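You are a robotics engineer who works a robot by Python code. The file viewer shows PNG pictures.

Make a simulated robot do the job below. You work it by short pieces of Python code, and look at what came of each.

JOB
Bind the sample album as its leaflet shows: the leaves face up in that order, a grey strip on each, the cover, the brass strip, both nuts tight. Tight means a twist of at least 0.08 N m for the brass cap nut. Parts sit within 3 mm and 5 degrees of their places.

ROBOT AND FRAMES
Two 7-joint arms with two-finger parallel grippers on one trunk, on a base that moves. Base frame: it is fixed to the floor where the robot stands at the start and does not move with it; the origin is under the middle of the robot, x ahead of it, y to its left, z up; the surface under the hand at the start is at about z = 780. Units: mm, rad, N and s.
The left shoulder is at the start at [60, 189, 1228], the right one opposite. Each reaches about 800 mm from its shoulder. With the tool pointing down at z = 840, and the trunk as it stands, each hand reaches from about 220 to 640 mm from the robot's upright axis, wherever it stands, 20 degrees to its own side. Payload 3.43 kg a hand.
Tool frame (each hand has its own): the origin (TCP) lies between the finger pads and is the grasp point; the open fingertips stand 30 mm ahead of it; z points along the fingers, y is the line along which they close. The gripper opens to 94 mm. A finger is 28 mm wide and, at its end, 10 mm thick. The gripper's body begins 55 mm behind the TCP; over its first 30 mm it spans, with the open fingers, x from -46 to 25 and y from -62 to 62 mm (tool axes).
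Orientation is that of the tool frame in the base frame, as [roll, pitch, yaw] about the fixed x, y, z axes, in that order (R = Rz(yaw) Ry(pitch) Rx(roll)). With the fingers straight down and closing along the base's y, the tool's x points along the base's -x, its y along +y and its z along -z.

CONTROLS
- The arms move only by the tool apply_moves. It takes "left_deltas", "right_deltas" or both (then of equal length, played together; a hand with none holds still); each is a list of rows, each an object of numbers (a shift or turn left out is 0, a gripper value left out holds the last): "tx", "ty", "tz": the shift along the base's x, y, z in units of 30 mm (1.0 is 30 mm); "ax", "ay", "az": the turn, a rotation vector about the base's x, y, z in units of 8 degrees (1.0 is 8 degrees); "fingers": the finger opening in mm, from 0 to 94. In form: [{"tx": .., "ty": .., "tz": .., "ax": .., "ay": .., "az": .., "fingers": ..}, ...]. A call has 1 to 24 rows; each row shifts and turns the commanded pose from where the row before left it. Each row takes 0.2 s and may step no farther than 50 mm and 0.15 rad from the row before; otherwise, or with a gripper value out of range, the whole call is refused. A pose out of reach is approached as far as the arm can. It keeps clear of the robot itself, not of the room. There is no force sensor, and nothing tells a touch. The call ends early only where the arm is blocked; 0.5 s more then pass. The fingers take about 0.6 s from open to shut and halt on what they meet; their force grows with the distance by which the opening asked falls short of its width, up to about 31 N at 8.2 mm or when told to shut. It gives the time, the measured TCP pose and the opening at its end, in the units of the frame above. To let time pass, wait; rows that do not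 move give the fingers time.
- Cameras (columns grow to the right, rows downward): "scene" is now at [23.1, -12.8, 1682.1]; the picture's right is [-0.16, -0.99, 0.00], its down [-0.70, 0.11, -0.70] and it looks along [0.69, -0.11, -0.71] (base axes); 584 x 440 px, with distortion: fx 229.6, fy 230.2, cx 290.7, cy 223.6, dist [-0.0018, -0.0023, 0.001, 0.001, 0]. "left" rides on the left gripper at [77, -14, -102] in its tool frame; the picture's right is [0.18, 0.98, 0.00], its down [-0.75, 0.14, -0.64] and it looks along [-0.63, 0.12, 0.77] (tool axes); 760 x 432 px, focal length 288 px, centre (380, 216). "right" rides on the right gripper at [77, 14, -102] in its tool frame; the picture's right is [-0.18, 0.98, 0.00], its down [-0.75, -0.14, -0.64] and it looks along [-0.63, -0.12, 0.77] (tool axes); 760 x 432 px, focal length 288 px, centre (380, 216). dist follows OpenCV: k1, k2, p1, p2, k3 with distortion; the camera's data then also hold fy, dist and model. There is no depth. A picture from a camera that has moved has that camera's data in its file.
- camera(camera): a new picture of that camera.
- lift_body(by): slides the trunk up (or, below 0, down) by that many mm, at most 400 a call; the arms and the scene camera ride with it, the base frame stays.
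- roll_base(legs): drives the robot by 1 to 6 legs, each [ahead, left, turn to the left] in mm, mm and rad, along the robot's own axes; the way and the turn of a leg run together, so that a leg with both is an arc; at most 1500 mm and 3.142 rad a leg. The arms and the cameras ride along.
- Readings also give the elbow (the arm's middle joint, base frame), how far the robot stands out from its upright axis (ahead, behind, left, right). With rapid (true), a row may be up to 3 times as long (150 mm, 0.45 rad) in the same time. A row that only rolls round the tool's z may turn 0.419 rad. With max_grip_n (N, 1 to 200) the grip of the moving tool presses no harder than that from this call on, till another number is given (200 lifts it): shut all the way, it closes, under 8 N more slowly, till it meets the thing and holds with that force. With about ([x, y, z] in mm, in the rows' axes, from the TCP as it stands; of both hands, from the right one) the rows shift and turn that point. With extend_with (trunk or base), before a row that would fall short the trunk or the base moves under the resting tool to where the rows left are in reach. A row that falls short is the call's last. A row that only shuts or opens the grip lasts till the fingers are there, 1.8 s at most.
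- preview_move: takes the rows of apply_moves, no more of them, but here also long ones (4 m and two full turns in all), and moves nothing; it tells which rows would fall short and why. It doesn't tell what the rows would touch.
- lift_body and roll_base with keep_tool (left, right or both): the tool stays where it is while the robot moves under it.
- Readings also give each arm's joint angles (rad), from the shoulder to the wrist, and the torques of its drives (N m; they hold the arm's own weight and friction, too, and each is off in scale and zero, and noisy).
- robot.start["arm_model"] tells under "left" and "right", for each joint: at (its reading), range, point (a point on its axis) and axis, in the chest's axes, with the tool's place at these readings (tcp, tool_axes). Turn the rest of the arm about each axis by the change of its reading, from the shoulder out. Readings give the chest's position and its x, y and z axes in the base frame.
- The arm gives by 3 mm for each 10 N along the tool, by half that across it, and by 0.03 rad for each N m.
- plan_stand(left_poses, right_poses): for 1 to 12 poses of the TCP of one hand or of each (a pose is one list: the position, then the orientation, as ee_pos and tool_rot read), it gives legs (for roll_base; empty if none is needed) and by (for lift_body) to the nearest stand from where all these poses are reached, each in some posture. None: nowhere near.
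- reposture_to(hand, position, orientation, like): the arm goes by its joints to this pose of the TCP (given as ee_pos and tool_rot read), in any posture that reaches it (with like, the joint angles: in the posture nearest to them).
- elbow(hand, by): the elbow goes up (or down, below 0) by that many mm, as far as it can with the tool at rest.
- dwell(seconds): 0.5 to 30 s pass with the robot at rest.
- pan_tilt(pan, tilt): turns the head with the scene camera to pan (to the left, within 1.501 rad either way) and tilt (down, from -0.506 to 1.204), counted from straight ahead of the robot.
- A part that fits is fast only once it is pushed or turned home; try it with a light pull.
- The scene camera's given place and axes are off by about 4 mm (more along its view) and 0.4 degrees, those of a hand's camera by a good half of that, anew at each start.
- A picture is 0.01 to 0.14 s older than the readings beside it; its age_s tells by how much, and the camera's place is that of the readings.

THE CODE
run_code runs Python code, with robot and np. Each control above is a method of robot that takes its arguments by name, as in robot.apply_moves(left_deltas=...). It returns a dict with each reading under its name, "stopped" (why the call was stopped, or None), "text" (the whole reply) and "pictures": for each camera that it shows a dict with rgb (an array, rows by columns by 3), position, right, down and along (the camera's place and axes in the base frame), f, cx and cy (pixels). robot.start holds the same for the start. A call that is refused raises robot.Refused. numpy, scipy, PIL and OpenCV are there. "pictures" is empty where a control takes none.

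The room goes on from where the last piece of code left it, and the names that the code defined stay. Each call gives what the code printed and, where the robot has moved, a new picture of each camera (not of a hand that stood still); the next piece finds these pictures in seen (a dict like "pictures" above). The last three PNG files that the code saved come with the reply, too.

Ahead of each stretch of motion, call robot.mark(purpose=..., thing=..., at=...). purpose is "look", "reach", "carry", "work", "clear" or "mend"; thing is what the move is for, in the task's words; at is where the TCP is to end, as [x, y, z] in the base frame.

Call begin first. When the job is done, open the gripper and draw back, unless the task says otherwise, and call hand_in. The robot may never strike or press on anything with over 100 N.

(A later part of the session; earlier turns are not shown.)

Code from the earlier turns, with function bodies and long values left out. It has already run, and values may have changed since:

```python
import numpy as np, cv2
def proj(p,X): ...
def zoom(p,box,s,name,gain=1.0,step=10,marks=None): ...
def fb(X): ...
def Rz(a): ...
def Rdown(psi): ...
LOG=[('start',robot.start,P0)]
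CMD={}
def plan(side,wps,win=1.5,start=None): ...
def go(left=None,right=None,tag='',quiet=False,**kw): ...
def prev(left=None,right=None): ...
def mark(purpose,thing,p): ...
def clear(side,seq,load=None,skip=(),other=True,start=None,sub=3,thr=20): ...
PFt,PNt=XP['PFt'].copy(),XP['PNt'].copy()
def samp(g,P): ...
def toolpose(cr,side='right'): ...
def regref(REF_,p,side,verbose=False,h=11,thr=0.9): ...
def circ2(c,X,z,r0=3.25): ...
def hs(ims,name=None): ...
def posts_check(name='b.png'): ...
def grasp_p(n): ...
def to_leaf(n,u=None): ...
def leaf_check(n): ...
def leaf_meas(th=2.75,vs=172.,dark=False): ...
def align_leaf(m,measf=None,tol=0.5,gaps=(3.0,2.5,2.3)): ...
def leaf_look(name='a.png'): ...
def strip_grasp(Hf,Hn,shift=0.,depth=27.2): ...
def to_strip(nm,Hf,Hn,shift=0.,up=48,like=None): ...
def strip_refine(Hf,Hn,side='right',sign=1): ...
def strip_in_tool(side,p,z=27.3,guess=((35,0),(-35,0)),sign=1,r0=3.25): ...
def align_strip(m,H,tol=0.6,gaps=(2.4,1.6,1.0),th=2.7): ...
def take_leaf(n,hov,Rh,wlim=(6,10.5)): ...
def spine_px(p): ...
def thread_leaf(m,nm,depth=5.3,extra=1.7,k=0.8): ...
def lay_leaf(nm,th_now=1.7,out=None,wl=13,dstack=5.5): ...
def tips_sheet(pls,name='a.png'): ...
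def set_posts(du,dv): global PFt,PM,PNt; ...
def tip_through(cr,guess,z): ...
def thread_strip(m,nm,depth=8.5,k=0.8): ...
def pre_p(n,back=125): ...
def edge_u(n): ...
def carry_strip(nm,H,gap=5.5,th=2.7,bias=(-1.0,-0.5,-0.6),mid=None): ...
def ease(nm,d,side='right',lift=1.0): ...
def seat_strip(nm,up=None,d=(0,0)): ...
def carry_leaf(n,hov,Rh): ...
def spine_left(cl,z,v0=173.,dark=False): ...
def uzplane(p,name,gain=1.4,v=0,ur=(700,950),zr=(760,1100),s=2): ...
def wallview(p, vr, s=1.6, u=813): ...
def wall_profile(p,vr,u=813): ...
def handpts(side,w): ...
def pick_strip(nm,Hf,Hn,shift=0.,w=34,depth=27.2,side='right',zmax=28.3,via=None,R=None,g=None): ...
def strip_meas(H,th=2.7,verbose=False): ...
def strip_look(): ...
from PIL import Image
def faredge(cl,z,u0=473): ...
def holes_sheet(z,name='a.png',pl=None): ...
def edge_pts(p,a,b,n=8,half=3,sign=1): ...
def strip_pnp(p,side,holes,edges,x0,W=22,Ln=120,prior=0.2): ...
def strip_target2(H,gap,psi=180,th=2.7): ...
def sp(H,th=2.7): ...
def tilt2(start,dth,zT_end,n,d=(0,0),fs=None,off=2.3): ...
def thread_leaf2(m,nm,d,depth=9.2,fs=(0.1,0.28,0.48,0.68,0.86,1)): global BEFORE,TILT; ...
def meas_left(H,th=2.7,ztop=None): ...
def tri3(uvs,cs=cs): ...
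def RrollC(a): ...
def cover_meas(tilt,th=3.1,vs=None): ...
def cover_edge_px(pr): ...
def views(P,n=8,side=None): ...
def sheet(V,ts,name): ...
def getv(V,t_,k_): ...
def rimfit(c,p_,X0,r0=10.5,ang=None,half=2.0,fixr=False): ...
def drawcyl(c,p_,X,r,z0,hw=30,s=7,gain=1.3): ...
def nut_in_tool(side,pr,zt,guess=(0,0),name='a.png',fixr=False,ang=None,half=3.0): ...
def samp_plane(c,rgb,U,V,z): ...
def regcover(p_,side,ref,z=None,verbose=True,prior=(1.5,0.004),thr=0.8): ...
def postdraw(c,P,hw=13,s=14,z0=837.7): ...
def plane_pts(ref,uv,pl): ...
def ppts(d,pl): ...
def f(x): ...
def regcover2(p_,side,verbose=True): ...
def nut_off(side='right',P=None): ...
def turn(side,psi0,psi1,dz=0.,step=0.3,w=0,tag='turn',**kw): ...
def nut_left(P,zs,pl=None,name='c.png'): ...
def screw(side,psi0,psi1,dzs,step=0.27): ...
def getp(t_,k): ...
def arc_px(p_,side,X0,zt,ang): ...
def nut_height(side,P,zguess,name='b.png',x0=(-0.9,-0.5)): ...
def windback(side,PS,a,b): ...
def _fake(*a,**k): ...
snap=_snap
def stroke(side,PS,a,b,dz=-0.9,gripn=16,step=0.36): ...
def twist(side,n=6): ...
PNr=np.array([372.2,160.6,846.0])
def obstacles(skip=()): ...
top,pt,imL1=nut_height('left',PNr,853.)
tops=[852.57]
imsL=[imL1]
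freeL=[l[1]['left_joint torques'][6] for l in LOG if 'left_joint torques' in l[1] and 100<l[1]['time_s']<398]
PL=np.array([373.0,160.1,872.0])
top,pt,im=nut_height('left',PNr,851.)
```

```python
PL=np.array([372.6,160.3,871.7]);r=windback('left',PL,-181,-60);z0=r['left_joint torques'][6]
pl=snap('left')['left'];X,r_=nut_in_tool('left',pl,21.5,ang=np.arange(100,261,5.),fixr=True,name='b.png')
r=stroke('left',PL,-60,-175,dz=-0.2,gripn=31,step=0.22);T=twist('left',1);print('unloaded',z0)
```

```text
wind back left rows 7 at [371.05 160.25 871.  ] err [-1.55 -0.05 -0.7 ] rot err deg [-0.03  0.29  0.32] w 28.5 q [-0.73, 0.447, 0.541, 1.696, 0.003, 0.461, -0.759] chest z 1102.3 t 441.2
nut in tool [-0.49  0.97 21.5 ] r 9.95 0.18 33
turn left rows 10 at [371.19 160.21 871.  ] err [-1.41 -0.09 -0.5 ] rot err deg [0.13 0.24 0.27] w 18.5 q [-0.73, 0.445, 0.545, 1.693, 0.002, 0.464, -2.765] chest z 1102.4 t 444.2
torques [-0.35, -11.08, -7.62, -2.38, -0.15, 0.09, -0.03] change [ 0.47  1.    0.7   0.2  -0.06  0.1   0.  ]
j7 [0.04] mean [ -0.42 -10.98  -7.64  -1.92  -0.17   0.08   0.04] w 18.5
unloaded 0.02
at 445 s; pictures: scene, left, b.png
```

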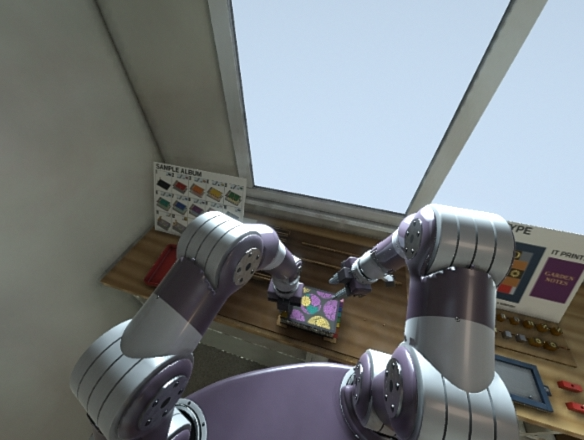

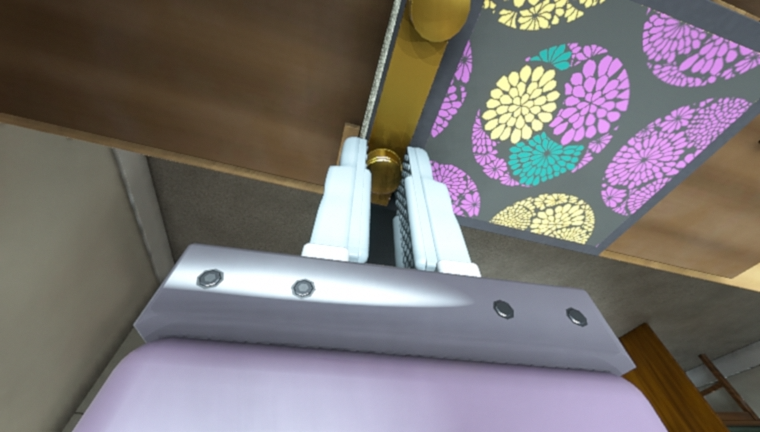

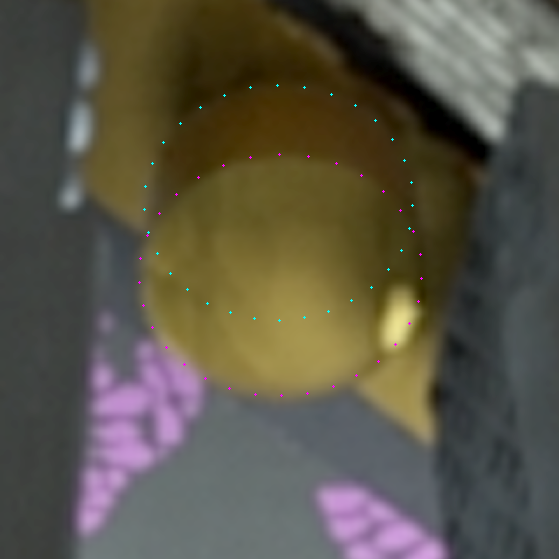

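```python
p,R,w=CMD['left']
r=go(left=[(p,Rdown(a),0) for a in (-178,-180.5,-182.3,-183.5,-184.3)],tag='firm');print(r['left_joint torques']);T=twist('left',2)
```

```text
firm left rows 5 at [373.45 161.51 871.6 ] err [0.85 1.21 0.1 ] rot err deg [0.05 0.23 0.92] w 18.6 q [-0.73, 0.445, 0.545, 1.691, -0.003, 0.463, -2.913] chest z 1102.3 t 445.8
[-0.27, -11.73, -8.36, -2.44, -0.32, 0.21, -0.28]
j7 [-0.17 -0.19] mean [ -0.5  -12.06  -8.2   -2.46  -0.38   0.2   -0.18] w 18.6
at 447 s; pictures: scene, left
```

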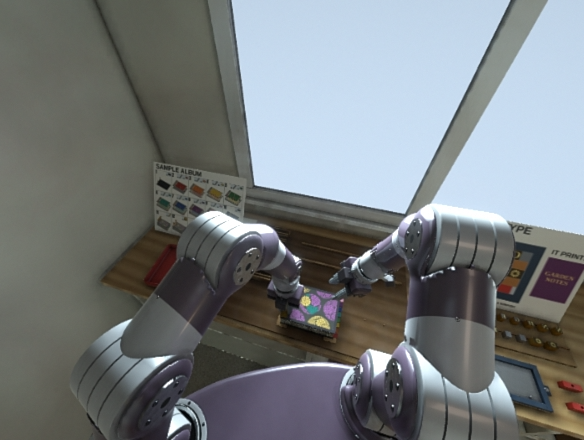

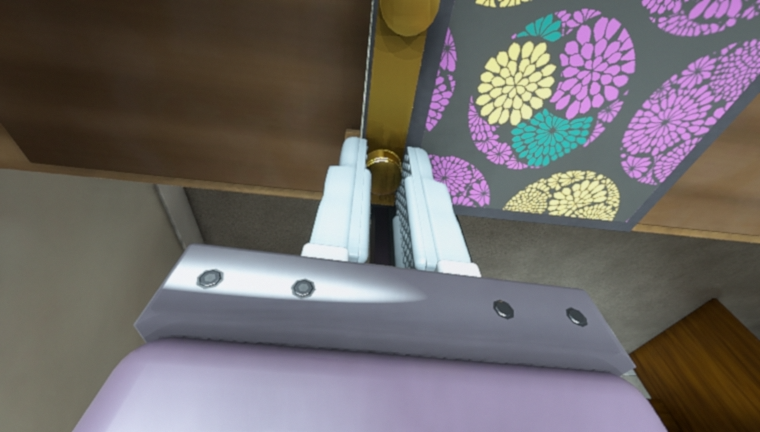

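```python
p,R,w=CMD['left'];pL=np.array([385,275,945.]);pR=np.array([440,-75,945.])
sl=[(p,R,32)]+plan('left',[(p+[0,2,32],R,40,16),(pL,Rz(10)@R,70,30)],start=(p,R,32))
sr=[tuple(CMD['right'])]*2+plan('right',[(pR,CMD['right'][1],70,18)])
clear('left',sl,thr=25);clear('right',sr,thr=25);assert 'every row' in prev(left=sl,right=sr)
mark('clear','album',pL);go(left=sl,right=sr,tag='back',max_grip_n=200)
S_=snap('scene','left','right',tag='done')
cl=regcover2(S_['left'],'left');cr=regcover2(S_['right'],'right')
rows=[]
for c in (cl,cr):
    rows.append(np.hstack([drawcyl(c,c,np.r_[P[:2],850.3],10,838.9,hw=24,s=9,gain=1.3)[:430,:430] for P in (PNr,PFt+[-0.4,-0.05,0])]))
Image.fromarray(np.vstack(rows)).save('a.png')
uv=proj(cl,fb([407,110,830]));zoom(S_['left'],(uv[0]-130,max(0,uv[1]-130),uv[0]+130,max(0,uv[1]-130)+230),4,'b.png',gain=1.2,step=0)
uv=proj(cr,fb([407,70,825]));zoom(S_['right'],(uv[0]-110,uv[1]-90,uv[0]+110,uv[1]+90),5,'c.png',gain=1.2,step=0)
```

```text
clear 9 {('hand', 'postN'): (12.4, 0), ('hand', 'stack'): (3.5, 0)}
clear 9 {}
9 rows: every row is in reach
back left rows 9 at [383.11 274.58 947.  ] err [-1.89 -0.42  2.  ] rot err deg [1.16 0.3  0.72] w 70.1 q [-0.431, 0.274, 0.496, 1.73, -0.033, 0.644, -3.016] chest z 1105.6 t 449.9
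back right rows 9 at [440.73 -73.86 946.2 ] err [0.73 1.14 1.2 ] rot err deg [ 0.06  0.18 -0.26] w 70.5 q [0.75, -0.166, 0.935, 1.85, 0.609, 0.75, -2.751] chest z 1105.6 t 449.9
regcover2 141 [ 0.56 -2.25  0.83] [-0.06  0.12 -0.32] rms 0.11
regcover2 145 [-0.43 -0.9  -0.18] [ 0.15 -0.02 -0.18] rms 0.11
at 450 s; pictures: scene, right, left, a.png, b.png, c.png
```

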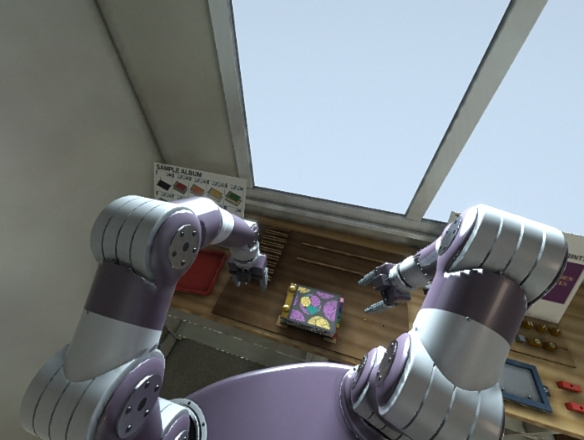

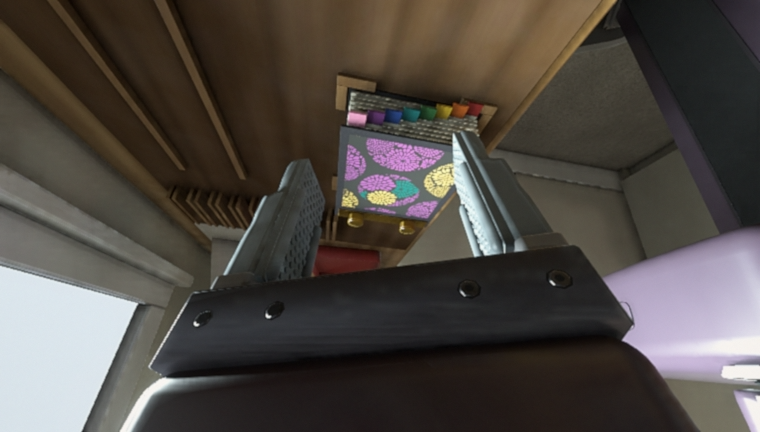

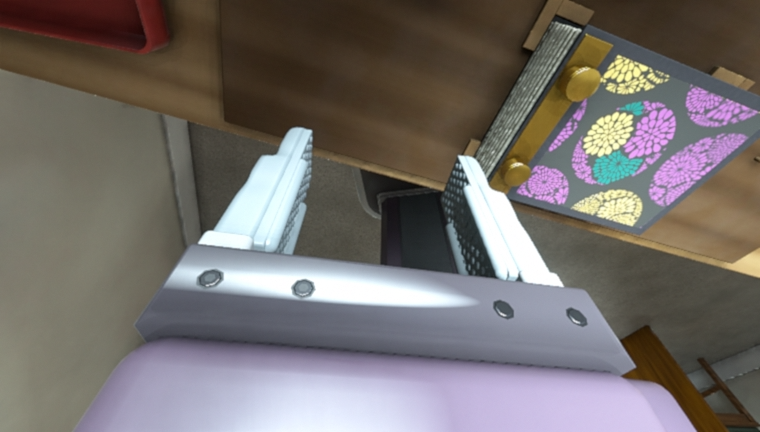

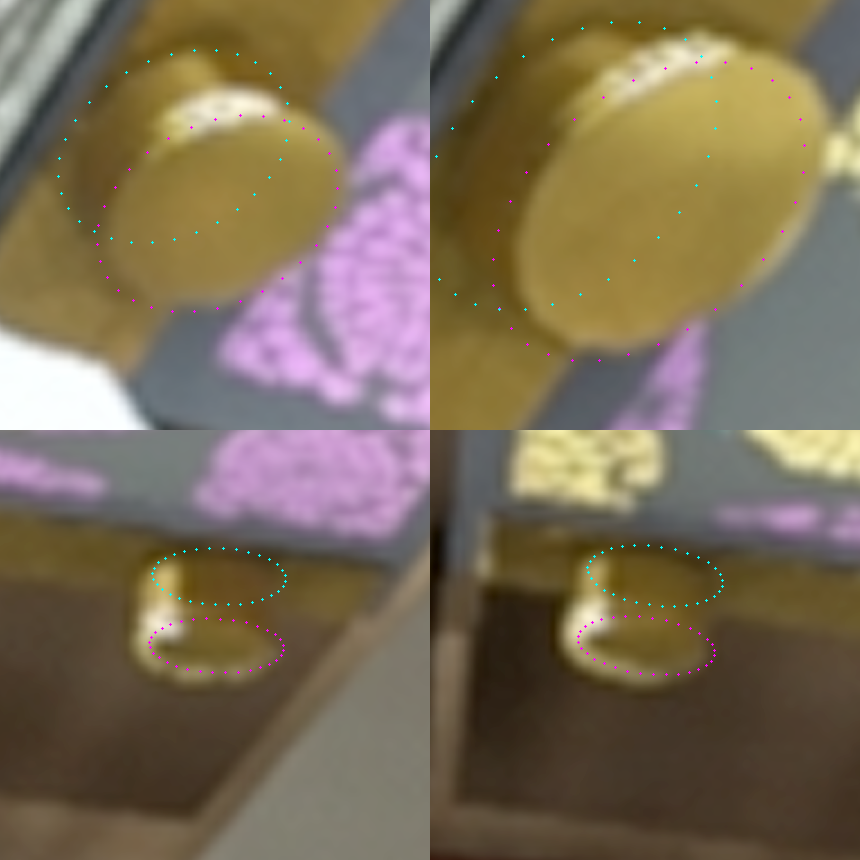

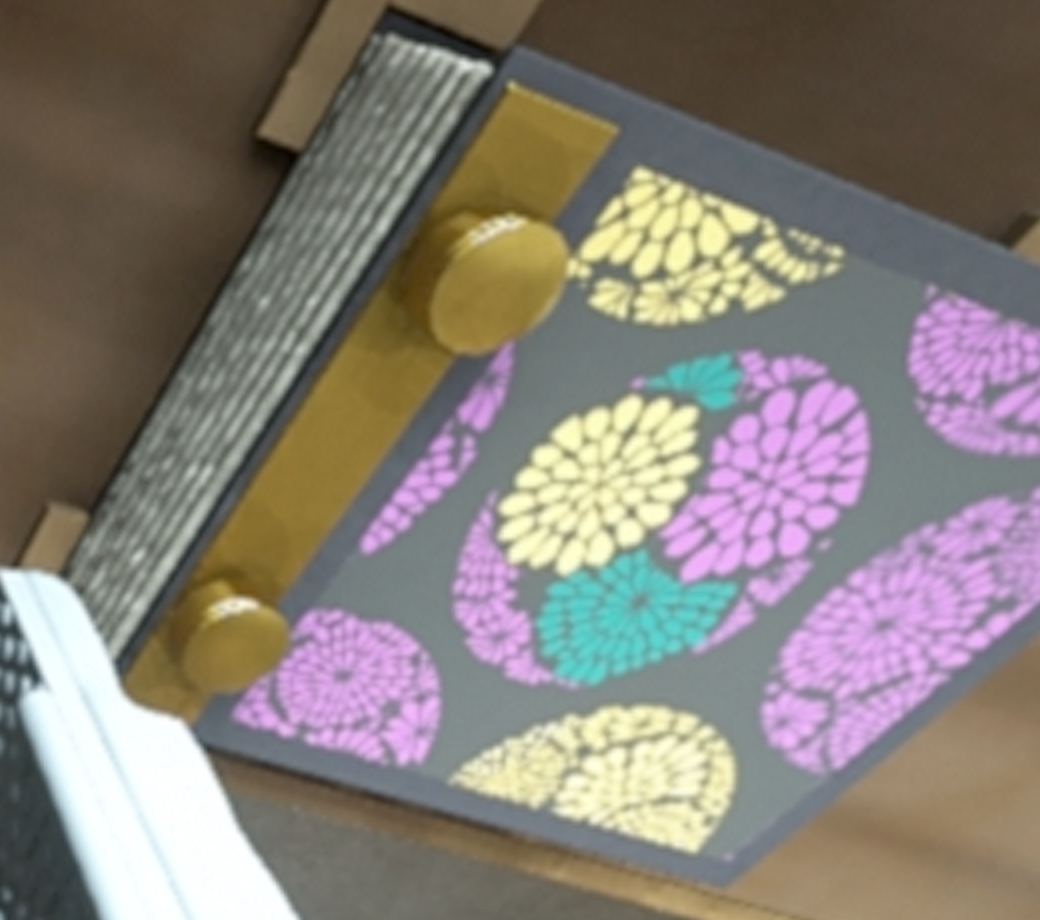

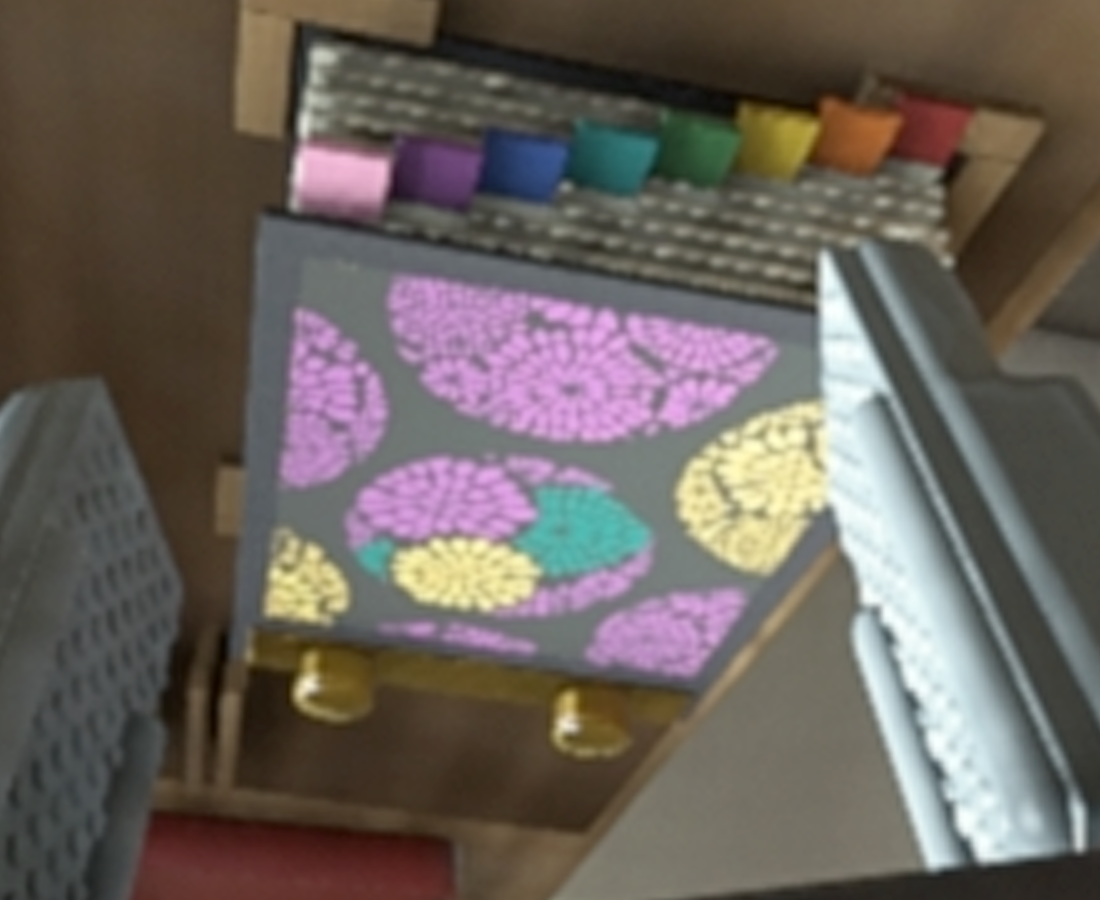

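Request:
hand_in()

```text
Handed in.
```

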